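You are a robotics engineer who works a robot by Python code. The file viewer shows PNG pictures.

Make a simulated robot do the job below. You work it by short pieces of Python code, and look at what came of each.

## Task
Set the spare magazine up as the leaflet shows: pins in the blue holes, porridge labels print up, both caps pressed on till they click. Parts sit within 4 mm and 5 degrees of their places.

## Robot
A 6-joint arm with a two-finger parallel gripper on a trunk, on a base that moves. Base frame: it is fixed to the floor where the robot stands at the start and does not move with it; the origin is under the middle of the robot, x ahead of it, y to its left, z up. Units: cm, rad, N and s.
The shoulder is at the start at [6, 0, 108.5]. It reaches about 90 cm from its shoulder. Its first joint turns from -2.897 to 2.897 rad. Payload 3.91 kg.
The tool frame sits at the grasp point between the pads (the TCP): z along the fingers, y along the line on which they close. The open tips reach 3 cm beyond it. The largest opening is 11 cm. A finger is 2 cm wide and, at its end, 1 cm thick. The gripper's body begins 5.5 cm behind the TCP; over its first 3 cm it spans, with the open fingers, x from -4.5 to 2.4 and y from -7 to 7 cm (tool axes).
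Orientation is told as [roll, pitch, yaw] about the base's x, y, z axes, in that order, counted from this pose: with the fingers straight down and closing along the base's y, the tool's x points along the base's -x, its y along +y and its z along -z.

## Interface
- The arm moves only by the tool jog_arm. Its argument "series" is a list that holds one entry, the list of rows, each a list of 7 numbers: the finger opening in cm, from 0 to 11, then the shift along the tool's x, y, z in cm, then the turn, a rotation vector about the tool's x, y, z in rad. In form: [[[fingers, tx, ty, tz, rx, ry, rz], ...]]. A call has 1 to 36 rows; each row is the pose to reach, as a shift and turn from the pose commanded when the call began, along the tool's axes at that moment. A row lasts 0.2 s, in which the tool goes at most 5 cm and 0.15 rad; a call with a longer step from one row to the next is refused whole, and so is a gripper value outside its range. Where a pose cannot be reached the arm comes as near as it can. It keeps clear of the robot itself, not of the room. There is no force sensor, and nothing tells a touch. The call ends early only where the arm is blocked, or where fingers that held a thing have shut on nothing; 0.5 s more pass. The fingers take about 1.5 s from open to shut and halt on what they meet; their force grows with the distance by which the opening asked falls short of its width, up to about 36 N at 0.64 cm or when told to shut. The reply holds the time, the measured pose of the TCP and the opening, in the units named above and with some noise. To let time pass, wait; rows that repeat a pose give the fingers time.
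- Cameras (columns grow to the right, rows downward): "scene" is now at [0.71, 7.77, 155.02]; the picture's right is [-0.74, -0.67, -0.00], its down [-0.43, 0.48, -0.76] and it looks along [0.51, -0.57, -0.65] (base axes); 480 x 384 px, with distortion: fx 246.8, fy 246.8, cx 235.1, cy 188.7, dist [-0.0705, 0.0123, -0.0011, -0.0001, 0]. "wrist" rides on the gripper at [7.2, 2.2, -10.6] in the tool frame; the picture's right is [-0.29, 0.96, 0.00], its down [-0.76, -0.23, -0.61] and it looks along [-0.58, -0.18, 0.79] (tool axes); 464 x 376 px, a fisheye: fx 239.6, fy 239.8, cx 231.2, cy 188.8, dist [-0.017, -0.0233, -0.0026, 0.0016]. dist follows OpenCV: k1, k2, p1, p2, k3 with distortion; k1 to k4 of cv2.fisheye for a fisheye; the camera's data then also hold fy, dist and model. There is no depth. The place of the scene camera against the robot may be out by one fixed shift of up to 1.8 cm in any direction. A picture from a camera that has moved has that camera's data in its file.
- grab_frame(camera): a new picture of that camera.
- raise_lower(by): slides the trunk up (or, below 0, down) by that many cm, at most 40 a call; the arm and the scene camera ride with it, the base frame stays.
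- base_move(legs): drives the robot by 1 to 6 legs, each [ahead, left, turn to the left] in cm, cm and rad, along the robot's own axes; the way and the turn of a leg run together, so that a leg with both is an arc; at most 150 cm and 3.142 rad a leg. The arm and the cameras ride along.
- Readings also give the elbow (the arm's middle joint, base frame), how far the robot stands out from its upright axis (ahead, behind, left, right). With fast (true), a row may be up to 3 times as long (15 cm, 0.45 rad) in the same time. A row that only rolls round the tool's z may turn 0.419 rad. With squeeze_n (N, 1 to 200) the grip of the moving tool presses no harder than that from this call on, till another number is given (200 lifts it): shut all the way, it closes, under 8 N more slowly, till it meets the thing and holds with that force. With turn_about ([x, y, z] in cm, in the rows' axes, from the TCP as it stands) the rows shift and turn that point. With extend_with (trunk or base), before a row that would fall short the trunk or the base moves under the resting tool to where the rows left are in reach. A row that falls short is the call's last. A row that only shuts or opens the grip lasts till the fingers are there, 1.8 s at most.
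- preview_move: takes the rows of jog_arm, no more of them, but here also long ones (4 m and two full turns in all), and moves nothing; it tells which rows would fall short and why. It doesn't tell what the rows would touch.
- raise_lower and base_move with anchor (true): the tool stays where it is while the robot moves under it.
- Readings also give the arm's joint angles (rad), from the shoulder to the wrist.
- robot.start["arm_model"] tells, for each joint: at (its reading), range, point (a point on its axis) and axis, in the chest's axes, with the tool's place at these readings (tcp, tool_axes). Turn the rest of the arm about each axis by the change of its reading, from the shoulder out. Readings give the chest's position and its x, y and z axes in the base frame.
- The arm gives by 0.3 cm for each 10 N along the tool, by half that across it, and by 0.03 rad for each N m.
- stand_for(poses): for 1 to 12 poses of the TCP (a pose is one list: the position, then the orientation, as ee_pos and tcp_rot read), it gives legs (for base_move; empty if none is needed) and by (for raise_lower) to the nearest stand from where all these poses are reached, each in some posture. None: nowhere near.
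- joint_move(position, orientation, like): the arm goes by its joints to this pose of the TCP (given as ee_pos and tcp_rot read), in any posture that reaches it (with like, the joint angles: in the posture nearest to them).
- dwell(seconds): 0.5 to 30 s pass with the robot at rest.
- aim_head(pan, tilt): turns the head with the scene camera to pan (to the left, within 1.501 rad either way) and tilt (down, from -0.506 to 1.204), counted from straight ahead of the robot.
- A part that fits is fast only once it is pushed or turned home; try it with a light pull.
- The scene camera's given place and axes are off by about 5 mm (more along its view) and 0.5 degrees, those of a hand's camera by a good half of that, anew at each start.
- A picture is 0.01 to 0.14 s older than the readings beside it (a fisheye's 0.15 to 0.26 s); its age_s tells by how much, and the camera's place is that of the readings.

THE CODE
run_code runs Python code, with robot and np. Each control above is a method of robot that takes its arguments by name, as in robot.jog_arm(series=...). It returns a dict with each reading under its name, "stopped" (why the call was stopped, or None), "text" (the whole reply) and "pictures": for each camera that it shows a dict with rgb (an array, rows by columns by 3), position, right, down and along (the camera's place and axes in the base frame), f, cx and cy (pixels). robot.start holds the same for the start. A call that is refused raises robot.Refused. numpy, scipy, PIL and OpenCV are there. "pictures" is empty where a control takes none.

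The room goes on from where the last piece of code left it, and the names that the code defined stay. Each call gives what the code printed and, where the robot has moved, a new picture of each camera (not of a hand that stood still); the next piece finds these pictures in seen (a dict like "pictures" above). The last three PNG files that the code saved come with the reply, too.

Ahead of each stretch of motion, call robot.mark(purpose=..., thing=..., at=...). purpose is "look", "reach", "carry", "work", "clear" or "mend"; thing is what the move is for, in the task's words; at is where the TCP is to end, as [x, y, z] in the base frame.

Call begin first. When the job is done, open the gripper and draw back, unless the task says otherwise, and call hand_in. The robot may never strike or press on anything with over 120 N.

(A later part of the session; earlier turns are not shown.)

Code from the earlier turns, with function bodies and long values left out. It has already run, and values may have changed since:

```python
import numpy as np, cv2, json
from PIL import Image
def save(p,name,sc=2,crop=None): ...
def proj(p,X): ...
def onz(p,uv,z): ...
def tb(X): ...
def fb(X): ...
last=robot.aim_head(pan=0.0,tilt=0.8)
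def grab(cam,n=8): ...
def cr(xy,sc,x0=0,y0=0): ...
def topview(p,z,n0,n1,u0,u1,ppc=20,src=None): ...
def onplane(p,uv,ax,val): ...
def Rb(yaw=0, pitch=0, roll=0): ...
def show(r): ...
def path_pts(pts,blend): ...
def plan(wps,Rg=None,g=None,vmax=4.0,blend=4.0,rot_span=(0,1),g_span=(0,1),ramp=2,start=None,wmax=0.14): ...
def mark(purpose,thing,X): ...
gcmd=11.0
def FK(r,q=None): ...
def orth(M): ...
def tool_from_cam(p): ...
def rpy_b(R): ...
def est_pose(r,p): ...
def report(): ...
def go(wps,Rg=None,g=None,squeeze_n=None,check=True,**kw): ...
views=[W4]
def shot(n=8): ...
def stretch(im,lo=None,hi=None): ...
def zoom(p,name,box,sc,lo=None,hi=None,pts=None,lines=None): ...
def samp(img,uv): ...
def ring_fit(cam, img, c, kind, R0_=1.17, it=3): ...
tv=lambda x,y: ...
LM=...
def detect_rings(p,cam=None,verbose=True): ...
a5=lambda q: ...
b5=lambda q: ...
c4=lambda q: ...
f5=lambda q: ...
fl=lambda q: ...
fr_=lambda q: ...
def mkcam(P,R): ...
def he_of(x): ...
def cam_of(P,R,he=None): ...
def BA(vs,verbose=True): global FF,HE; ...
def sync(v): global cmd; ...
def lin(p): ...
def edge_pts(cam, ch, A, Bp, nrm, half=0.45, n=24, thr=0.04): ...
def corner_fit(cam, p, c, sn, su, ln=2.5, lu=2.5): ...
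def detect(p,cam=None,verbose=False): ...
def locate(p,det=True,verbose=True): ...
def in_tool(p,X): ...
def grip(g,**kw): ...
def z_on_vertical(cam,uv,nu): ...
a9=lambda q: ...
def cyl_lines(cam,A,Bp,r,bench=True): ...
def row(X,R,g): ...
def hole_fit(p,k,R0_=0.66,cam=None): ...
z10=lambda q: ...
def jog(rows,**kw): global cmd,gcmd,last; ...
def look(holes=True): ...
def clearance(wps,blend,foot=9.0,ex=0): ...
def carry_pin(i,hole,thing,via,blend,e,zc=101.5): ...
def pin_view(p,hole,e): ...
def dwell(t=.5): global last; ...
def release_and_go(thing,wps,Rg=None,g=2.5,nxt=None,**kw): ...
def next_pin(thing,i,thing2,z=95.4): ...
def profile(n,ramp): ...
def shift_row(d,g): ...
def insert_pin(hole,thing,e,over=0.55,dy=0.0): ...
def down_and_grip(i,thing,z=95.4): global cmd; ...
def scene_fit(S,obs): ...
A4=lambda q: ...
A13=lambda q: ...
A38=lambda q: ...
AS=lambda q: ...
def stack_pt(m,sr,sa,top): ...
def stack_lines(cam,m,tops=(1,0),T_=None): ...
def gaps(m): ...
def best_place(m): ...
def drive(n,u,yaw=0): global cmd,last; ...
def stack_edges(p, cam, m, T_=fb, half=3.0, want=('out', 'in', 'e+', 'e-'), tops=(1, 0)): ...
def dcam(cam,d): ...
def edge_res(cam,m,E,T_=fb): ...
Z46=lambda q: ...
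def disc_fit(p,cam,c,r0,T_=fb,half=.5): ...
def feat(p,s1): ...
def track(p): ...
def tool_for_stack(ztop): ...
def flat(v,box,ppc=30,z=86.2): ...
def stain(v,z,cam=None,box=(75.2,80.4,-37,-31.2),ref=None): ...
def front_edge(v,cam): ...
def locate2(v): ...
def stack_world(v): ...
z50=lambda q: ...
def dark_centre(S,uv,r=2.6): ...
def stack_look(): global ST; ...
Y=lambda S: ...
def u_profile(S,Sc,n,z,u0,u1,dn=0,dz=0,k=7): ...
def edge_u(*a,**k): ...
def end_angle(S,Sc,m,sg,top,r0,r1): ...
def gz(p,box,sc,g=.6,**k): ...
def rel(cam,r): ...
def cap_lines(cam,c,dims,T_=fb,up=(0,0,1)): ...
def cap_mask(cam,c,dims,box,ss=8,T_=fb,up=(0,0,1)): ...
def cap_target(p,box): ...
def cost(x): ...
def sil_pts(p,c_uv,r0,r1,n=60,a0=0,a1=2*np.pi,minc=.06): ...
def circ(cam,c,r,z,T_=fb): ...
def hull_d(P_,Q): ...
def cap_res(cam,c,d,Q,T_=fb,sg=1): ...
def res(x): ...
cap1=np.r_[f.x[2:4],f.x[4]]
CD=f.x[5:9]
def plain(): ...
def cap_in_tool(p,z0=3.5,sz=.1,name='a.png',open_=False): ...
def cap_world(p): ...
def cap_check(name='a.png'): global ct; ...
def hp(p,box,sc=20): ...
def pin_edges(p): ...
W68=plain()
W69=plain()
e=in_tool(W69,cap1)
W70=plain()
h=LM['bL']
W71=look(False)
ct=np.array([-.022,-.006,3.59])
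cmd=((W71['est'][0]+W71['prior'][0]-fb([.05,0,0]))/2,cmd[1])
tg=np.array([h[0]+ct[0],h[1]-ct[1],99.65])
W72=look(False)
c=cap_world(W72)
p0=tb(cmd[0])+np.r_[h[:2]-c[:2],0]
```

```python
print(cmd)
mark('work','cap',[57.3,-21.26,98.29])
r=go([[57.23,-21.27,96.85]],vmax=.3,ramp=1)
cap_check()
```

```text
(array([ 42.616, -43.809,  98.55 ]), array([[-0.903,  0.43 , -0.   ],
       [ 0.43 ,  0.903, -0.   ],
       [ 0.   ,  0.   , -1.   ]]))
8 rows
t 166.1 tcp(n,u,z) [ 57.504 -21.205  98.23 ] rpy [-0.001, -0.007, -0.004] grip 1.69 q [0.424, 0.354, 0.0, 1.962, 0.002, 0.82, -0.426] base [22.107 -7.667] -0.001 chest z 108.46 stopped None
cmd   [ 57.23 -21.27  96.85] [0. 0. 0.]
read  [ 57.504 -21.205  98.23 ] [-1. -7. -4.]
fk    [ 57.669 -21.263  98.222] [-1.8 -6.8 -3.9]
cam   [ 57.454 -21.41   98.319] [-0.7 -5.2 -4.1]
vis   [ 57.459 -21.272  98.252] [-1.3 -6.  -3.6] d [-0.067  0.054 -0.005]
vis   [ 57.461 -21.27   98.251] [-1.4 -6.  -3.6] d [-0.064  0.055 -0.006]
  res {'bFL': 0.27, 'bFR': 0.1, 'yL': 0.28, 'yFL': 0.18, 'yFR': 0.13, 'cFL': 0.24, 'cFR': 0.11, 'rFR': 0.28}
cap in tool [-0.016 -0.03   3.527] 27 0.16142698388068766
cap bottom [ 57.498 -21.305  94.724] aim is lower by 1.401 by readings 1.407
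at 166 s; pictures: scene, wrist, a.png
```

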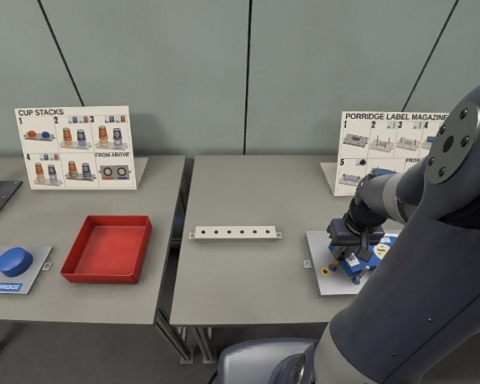

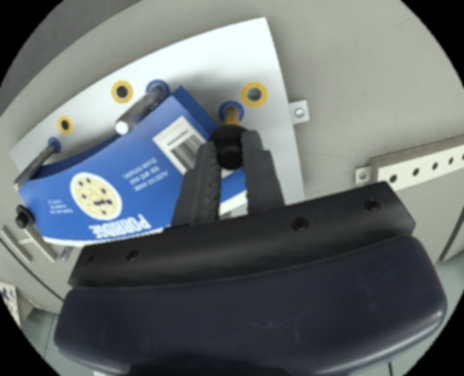

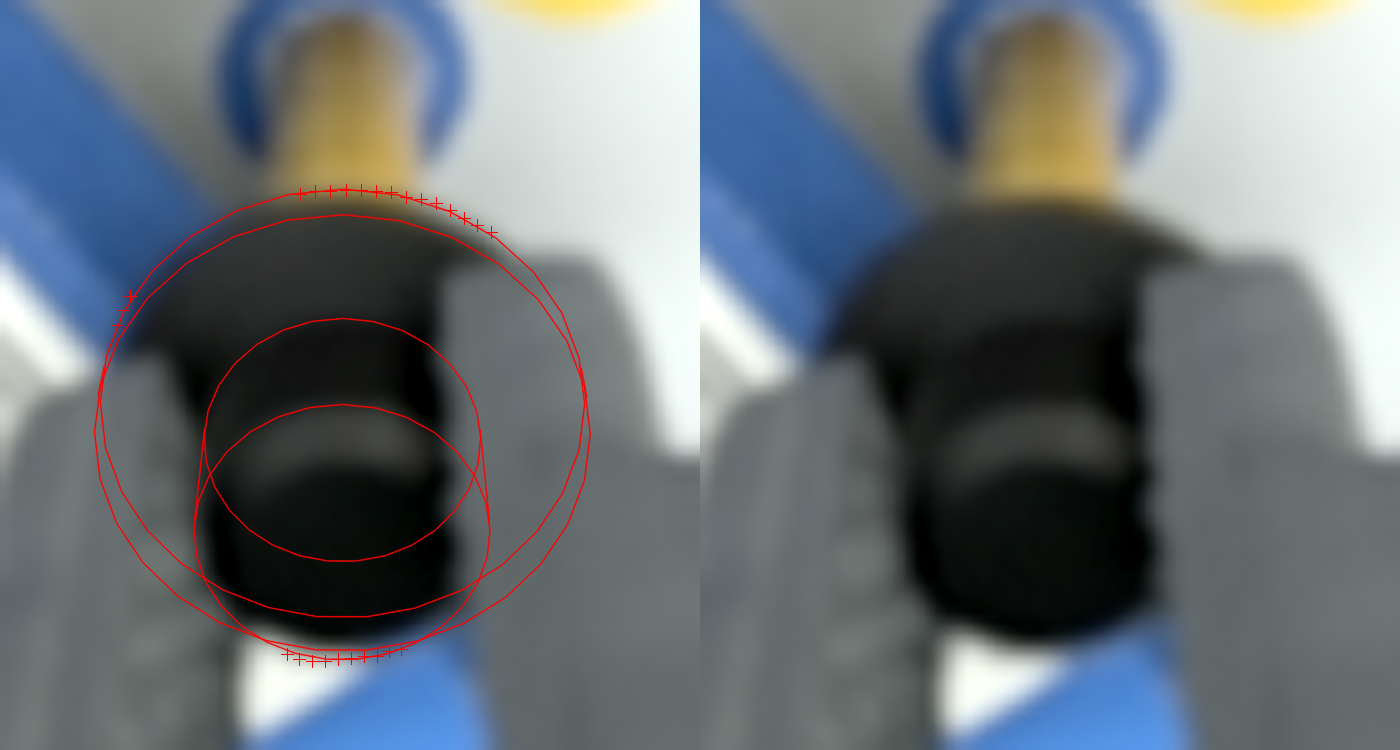

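```python
print(CD, len(views))
for i,v in enumerate(views):
    try: print(i, np.round(tb(v['est'][0]),2))
    except Exception as e: print(i,e)
```

```text
[1.597 0.424 0.889 1.615] 71
0 [ 59.17 -31.76 104.83]
1 [ 69.98  -3.43 102.12]
2 [69.78 -4.12 95.39]
3 [69.78 -4.16 95.49]
4 [69.79 -4.09 99.92]
5 [ 67.87 -16.36 101.91]
6 [ 67.92 -16.8   93.39]
7 [ 67.65 -14.01  89.76]
8 [ 67.65 -13.94  89.69]
9 [ 64.11 -43.39  97.71]
10 [ 64.02 -43.15  95.28]
11 [ 64.01 -43.1   94.35]
12 [ 64.   -43.01  93.93]
13 [ 69.68   4.06 100.81]
14 [69.87  3.99 95.55]
15 [69.89  3.98 95.54]
16 [ 64.28 -24.    98.75]
17 [ 64.16 -23.95  95.33]
18 [ 64.15 -23.94  95.34]
19 [ 64.15 -23.92  95.54]
20 [ 64.15 -23.95  95.32]
21 [ 69.82   8.08 100.9 ]
22 [69.63  7.68 95.47]
23 [69.72  7.93 95.41]
24 [ 53.18 -41.76  98.31]
25 [ 53.29 -41.52  95.13]
26 [ 69.7   16.27 100.9 ]
27 [69.88 15.84 95.62]
28 [69.85 15.82 95.63]
29 [ 53.29 -26.78  98.59]
30 [ 53.41 -26.76  95.38]
31 [ 69.79   0.01 100.78]
32 [69.83 -0.09 94.84]
33 [69.82 -0.04 94.91]
34 [ 57.49 -47.03  97.73]
35 [ 57.4  -47.05  94.6 ]
36 [ 69.64  12.1  100.9 ]
37 [69.82 12.05 95.05]
38 [69.71 11.95 94.99]
39 [ 57.2  -21.38  97.79]
40 [ 57.35 -21.22  94.74]
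41 [ 57.31 -21.28 104.98]
42 [ 66.95 -64.55 106.12]
43 [ 67.95 -73.27  90.91]
44 [ 67.85 -73.28  90.95]
45 'est'
46 [ 59.66 -33.98 100.52]
47 [ 59.81 -34.01  99.95]
48 [ 59.75 -34.07  98.65]
49 [ 59.73 -34.02  96.95]
50 [ 59.74 -34.04  94.53]
51 [ 59.49 -34.09 104.97]
52 [ 68.64  -1.98 105.01]
53 [89.43 -4.61 92.39]
54 [89.39 -4.89 89.66]
55 [89.29 -4.8  89.38]
56 [ 57.3  -47.09 103.69]
57 [ 57.18 -47.07  99.47]
58 [ 57.36 -46.95  98.23]
59 [ 57.39 -47.    98.17]
60 [ 57.37 -47.01  98.16]
61 [ 57.41 -47.07  98.47]
62 [ 57.37 -47.01  98.14]
63 [ 57.32 -46.88 104.22]
64 [93.78  7.66 92.18]
65 [93.66  7.39 89.49]
66 [93.81  7.68 89.55]
67 [ 57.18 -21.26 103.68]
68 [ 57.22 -21.28  99.88]
69 [ 57.39 -21.22  98.39]
70 [ 57.46 -21.27  98.25]
at 166 s; pictures: none, as the robot has not moved
```

```python
ims=[]
for i,k in ((41,'bR'),(51,'bR'),(51,'bL'),(52,'bL'),(40,'bR'),(63,'bL')):
    v=views[i]; hh_=LM[k]; cam=v['cam']
    c=proj(cam,np.array([fb([hh_[0],hh_[1],94.9])]))[0]
    x,y=int(c[0]),int(c[1]); print(i,k,x,y)
    if not(20<=x<444 and 20<=y<356): continue
    L=cyl_lines(cam,[hh_[0],hh_[1],88.55],[hh_[0],hh_[1],94.70],.79)
    a=zoom(v,None,(x-20,y-20,x+20,y+20),8,lines=L); b=zoom(v,None,(x-20,y-20,x+20,y+20),8)
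    ims.append(np.vstack([a,b]))
Image.fromarray(np.hstack(ims)).save('a.png')
```

```text
41 bR 49 181
51 bR 210 -26
51 bL 279 209
52 bL 290 -83
40 bR 11 235
63 bL 446 80
at 166 s; pictures: a.png
```

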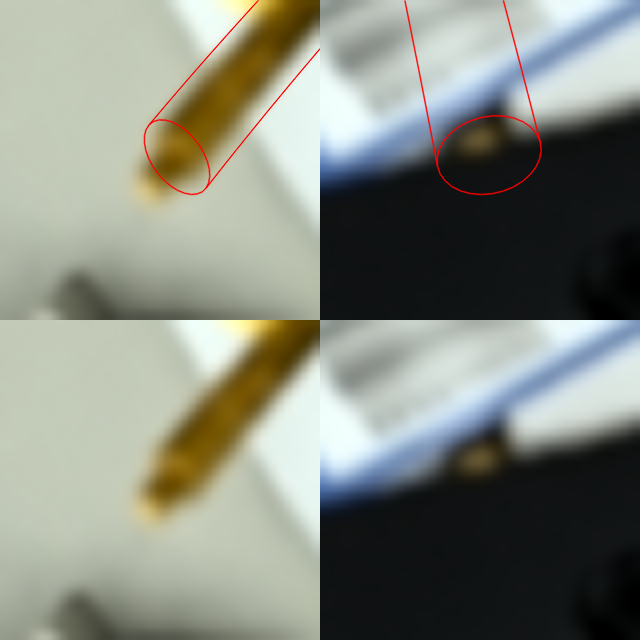

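```python
mark('work','cap',[57.32,-21.26,98.22])
go([[57.06,-21.25,96.70]],vmax=.3,ramp=1)
p=cap_check()
```

```text
1 rows
t 166.6 tcp(n,u,z) [ 57.302 -21.246  98.17 ] rpy [-0.005, -0.01, -0.003] grip 1.69 q [0.424, 0.349, 0.0, 1.969, 0.002, 0.813, -0.428] base [22.107 -7.667] -0.001 chest z 108.45 stopped None
cmd   [ 57.06 -21.25  96.7 ] [0. 0. 0.]
read  [ 57.302 -21.246  98.17 ] [ -5. -10.  -3.]
fk    [ 57.564 -21.208  98.213] [ -3.9 -11.3  -1.9]
cam   [ 57.399 -21.298  98.152] [ -3.8 -11.5  -3.5]
vis   [ 57.412 -21.252  98.233] [ -4.1 -10.8  -3. ] d [-0.009  0.003  0.055]
vis   [ 57.413 -21.252  98.233] [ -4.2 -10.8  -3. ] d [-0.009  0.003  0.055]
  res {'bL': 0.13, 'bFL': 0.36, 'bFR': 0.15, 'yL': 0.17, 'yFL': 0.2, 'yFR': 0.15, 'cFL': 0.38, 'rFR': 0.04}
cap in tool [-0.028 -0.026  3.55 ] 27 0.1055452504557941
cap bottom [ 57.479 -21.293  94.684] aim is lower by 1.533 by readings 1.478
at 167 s; pictures: scene, wrist, a.png
```

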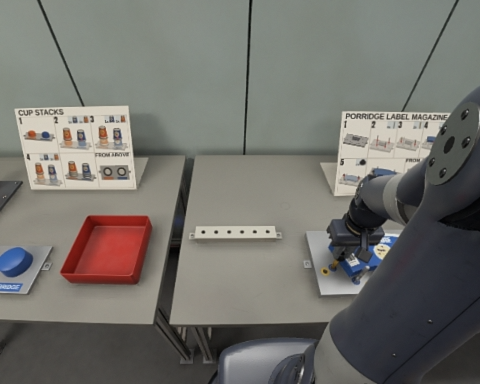

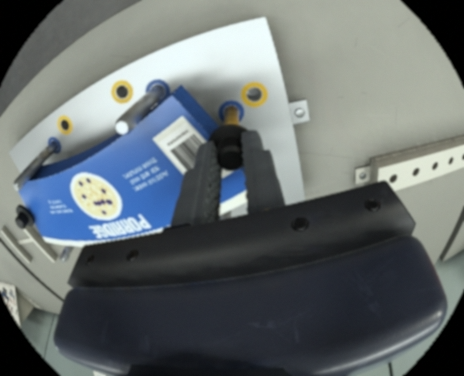

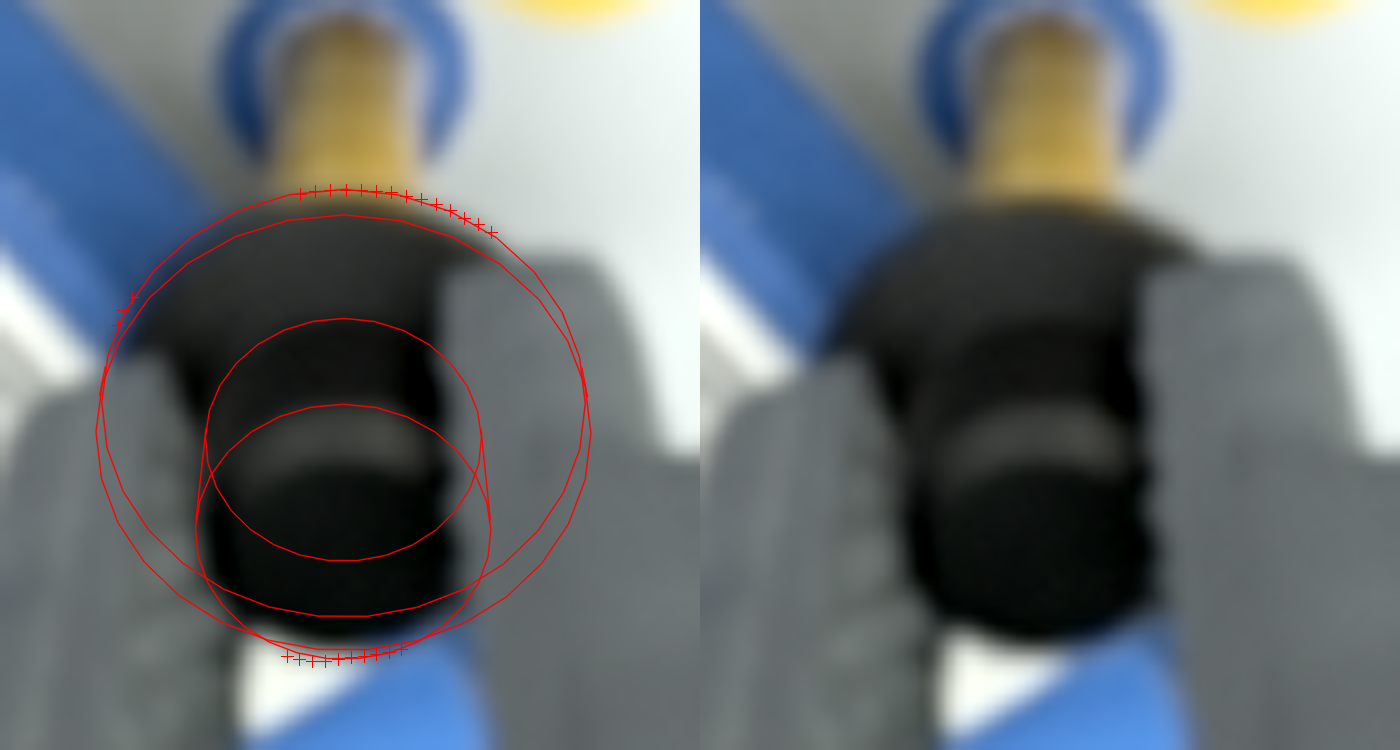

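```python
end=[53.5,-30,113]
mark('clear','cap',end)
d=[*map(float,cmd[1].T@(fb([57.25,-21.27,98.25])-cmd[0])),0,0,0]
print(d)
jog([[gcmd]+d,[4.2]+d])
go([[57.25,-21.27,104],end],vmax=3,ramp=1)
p=look(False); locate(p)
save(p,'a.png',3)
```

```text
[-0.1900000000000024, -0.019999999999998495, -1.5499999999999978, 0, 0, 0]
t 167.4 tcp(n,u,z) [ 57.409 -21.283  97.93 ] rpy [0.003, -0.001, -0.003] grip 4.19 q [0.426, 0.354, 0.0, 1.967, 0.007, 0.822, -0.431] base [22.116 -7.663] -0.001 chest z 108.43 stopped None
9 rows
t 169.5 tcp(n,u,z) [ 53.631 -29.824 112.73 ] rpy [0.005, -0.001, -0.003] grip 4.19 q [0.71, 0.141, 0.0, 1.695, 0.005, 1.306, -0.714] base [22.107 -7.667] -0.001 chest z 108.45 stopped None
cmd   [ 53.5 -30.  113. ] [0. 0. 0.]
read  [ 53.631 -29.824 112.73 ] [ 5. -1. -3.]
fk    [ 53.676 -29.992 112.717] [ 3.8 -2.4 -1.9]
cam   [ 53.671 -29.924 112.746] [ 4.4 -3.5 -2.2]
vis   [ 53.652 -29.814 112.695] [ 5.2 -2.4 -2.4] d [ 0.036  0.092 -0.036]
vis   [ 53.652 -29.814 112.696] [ 5.2 -2.4 -2.4] d [ 0.036  0.093 -0.035]
  res {'bFL': 0.27, 'bFR': 0.16, 'yL': 0.11, 'yR': 0.14, 'yFL': 0.07, 'yFR': 0.11, 'cFL': 0.15, 'cFR': 0.39, 'cBL': 0.08, 'rFR': 0.05, 'rBR': 0.14}
at 169 s; pictures: scene, wrist, a.png
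```

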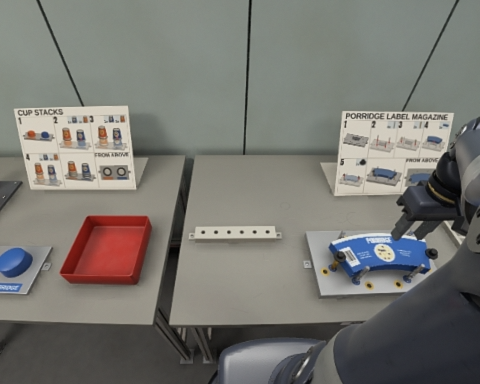

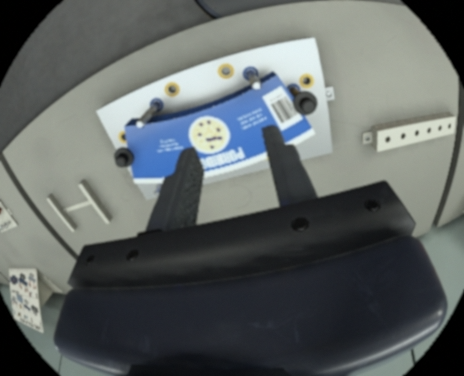

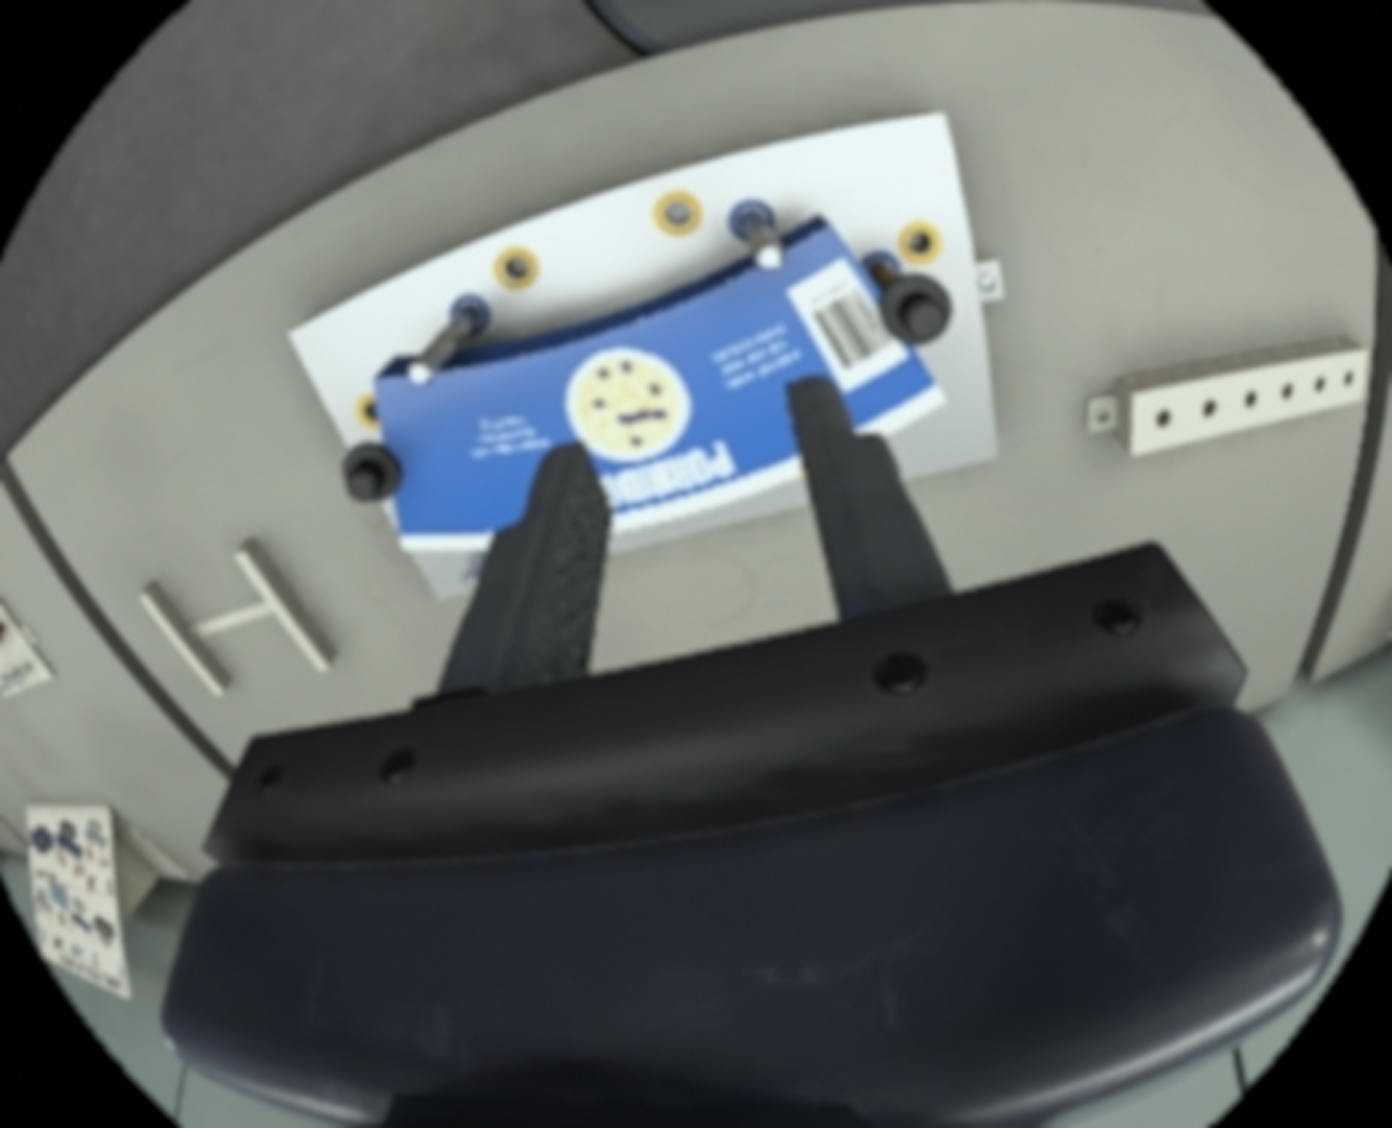

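```python
ims=[]
cam=p['cam']
for k in ('bL','bR'):
    hh_=LM[k]
    c=proj(cam,np.array([fb([hh_[0],hh_[1],94.9])]))[0]; x,y=int(c[0]),int(c[1])
    L=cap_lines(cam,[hh_[0],hh_[1],94.70],CD)
    ims.append(np.vstack([zoom(p,None,(x-20,y-20,x+20,y+20),9,lines=L),zoom(p,None,(x-20,y-20,x+20,y+20),9)]))
for k in ('bFL','bFR'):
    hh_=LM[k]
    c=proj(cam,np.array([fb([hh_[0],hh_[1],93])]))[0]; x,y=int(c[0]),int(c[1])
    L=cyl_lines(cam,[hh_[0],hh_[1],88.55],[hh_[0],hh_[1],96.5],.5)
    ims.append(np.vstack([zoom(p,None,(x-20,y-20,x+20,y+20),9,lines=L),zoom(p,None,(x-20,y-20,x+20,y+20),9)]))
Image.fromarray(np.hstack(ims)).save('a.png')
s=grab('scene',8)
zoom(s,'b.png',(300,105,460,305),6);
```

```text
at 169 s; pictures: a.png, b.png
```

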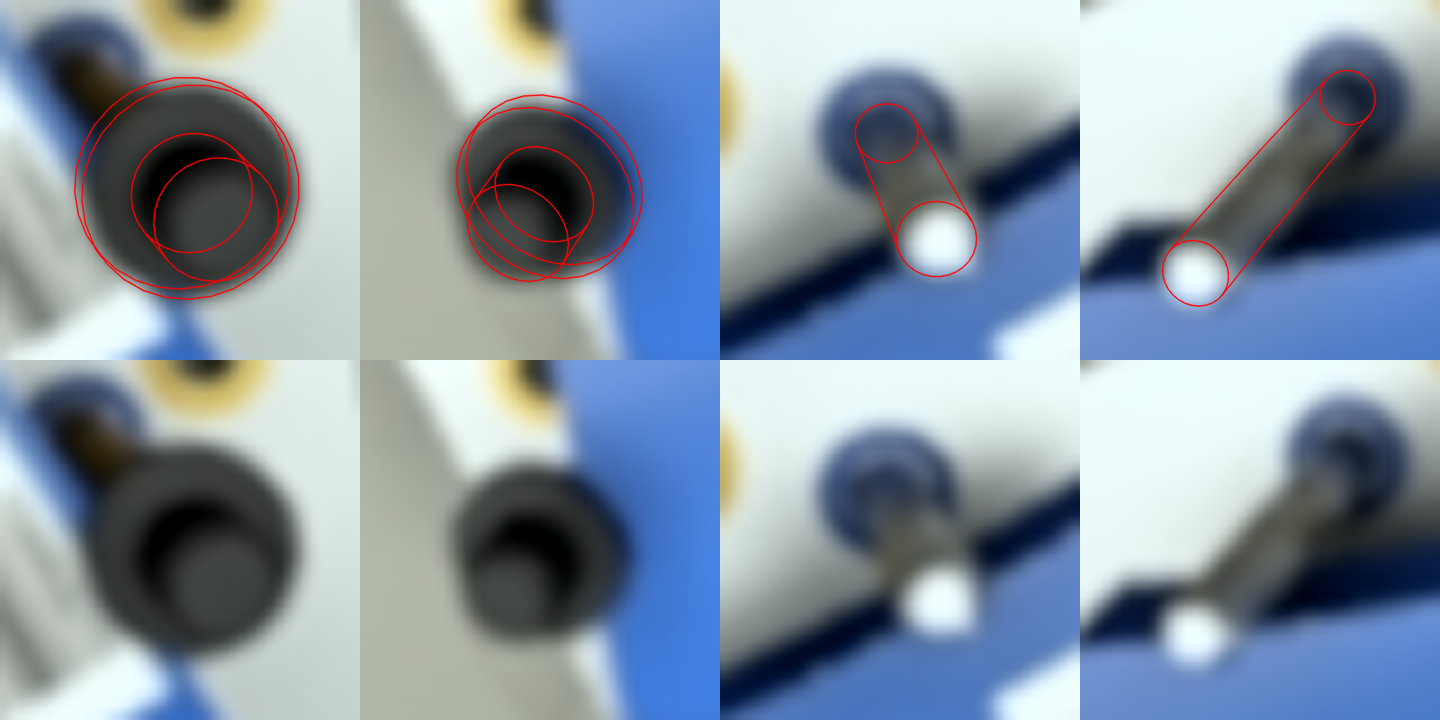

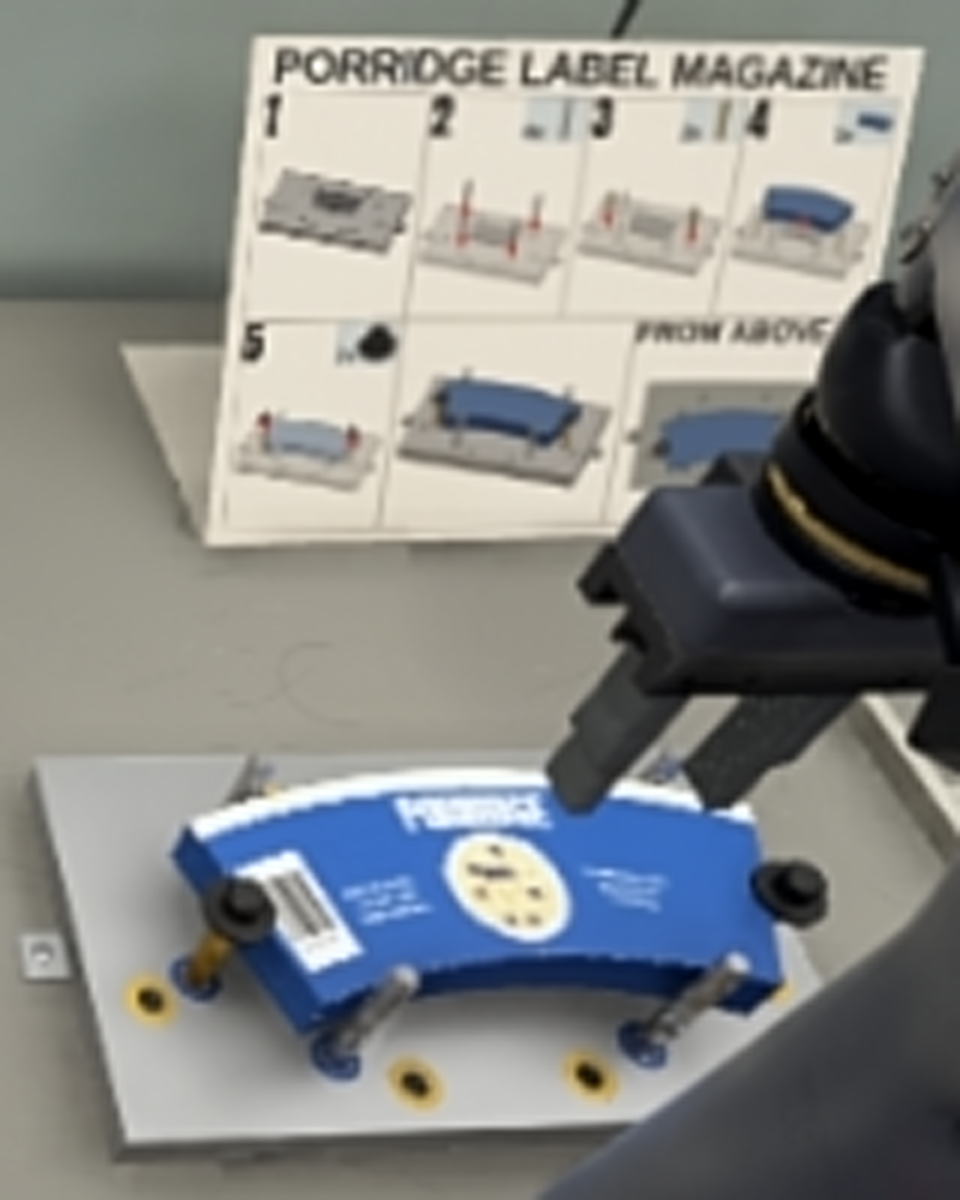

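```python
L=[]
for k in ('bFL','bFR','bBL','bBR'):
    hh_=LM[k]; L+=cyl_lines(s,[hh_[0],hh_[1],88.55],[hh_[0],hh_[1],96.5],.5)
a=zoom(s,None,(315,218,445,292),10,lines=L); b=zoom(s,None,(315,218,445,292),10)
Image.fromarray(np.vstack([a,b])).save('a.png')
```

```text
at 169 s; pictures: a.png
```

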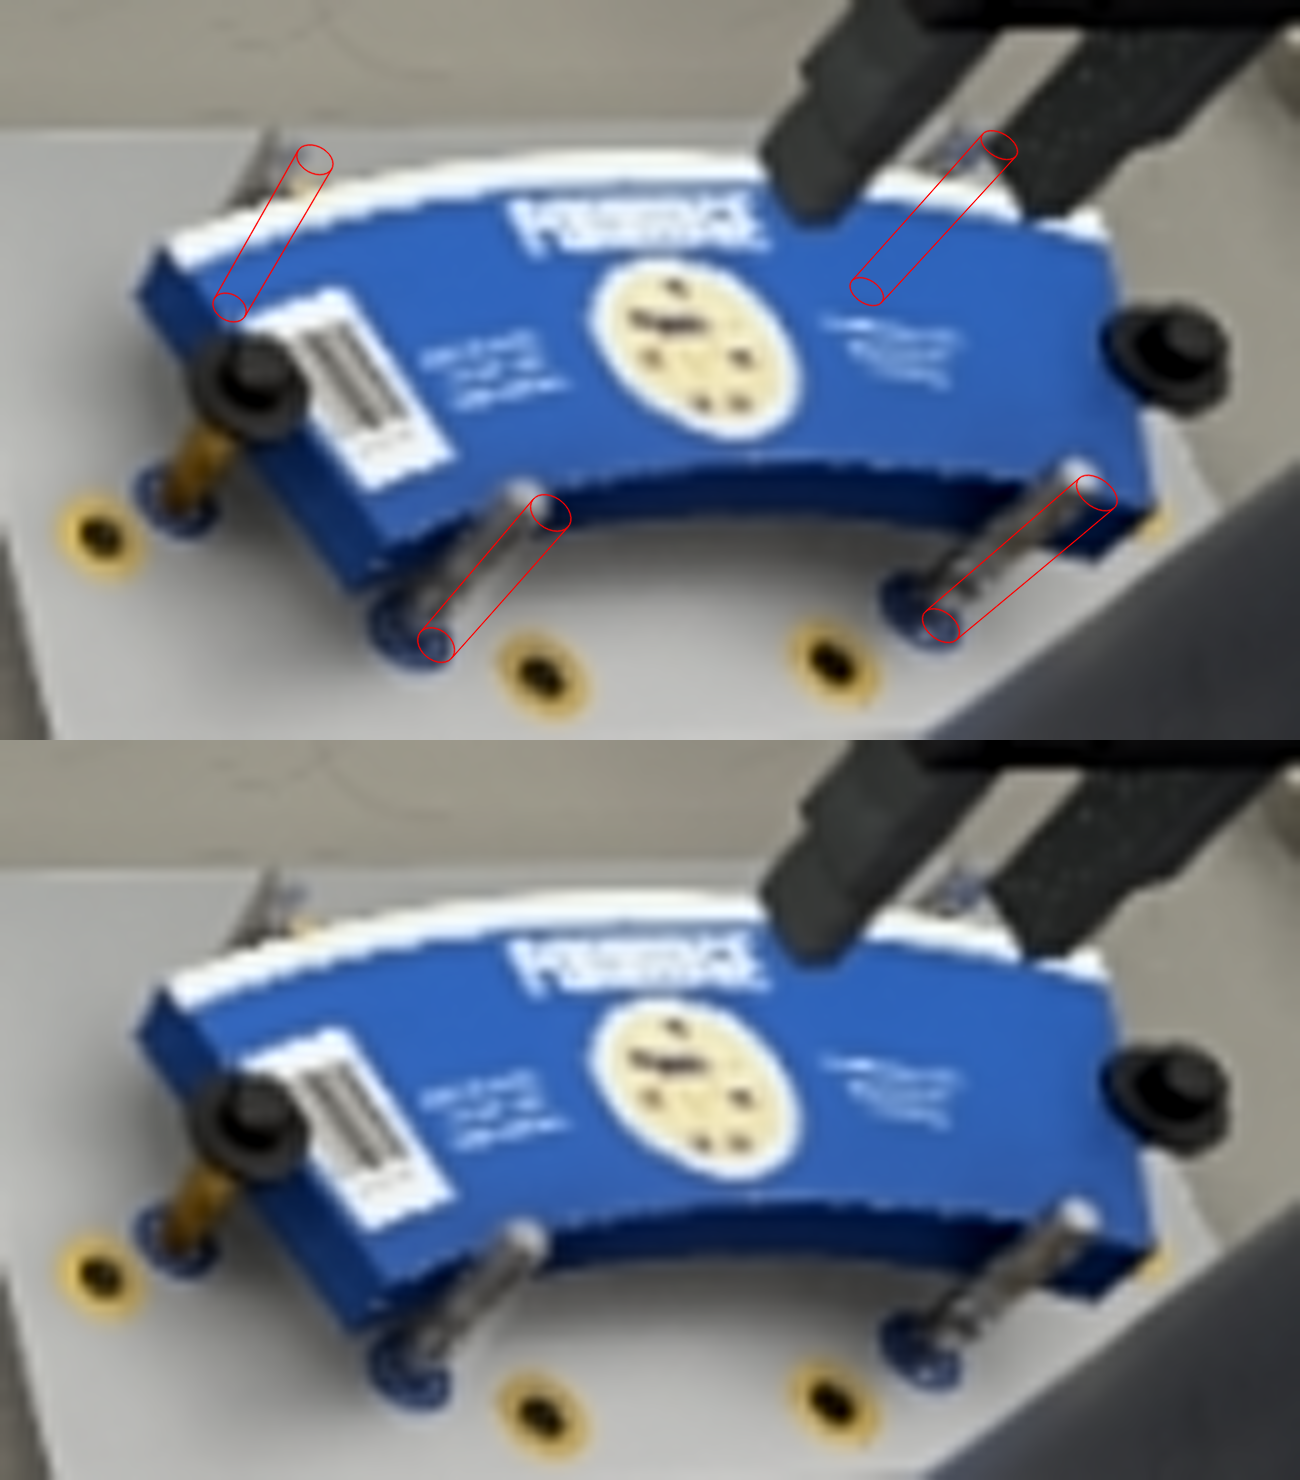

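Request:
hand_in()

```text
Handed in.
```

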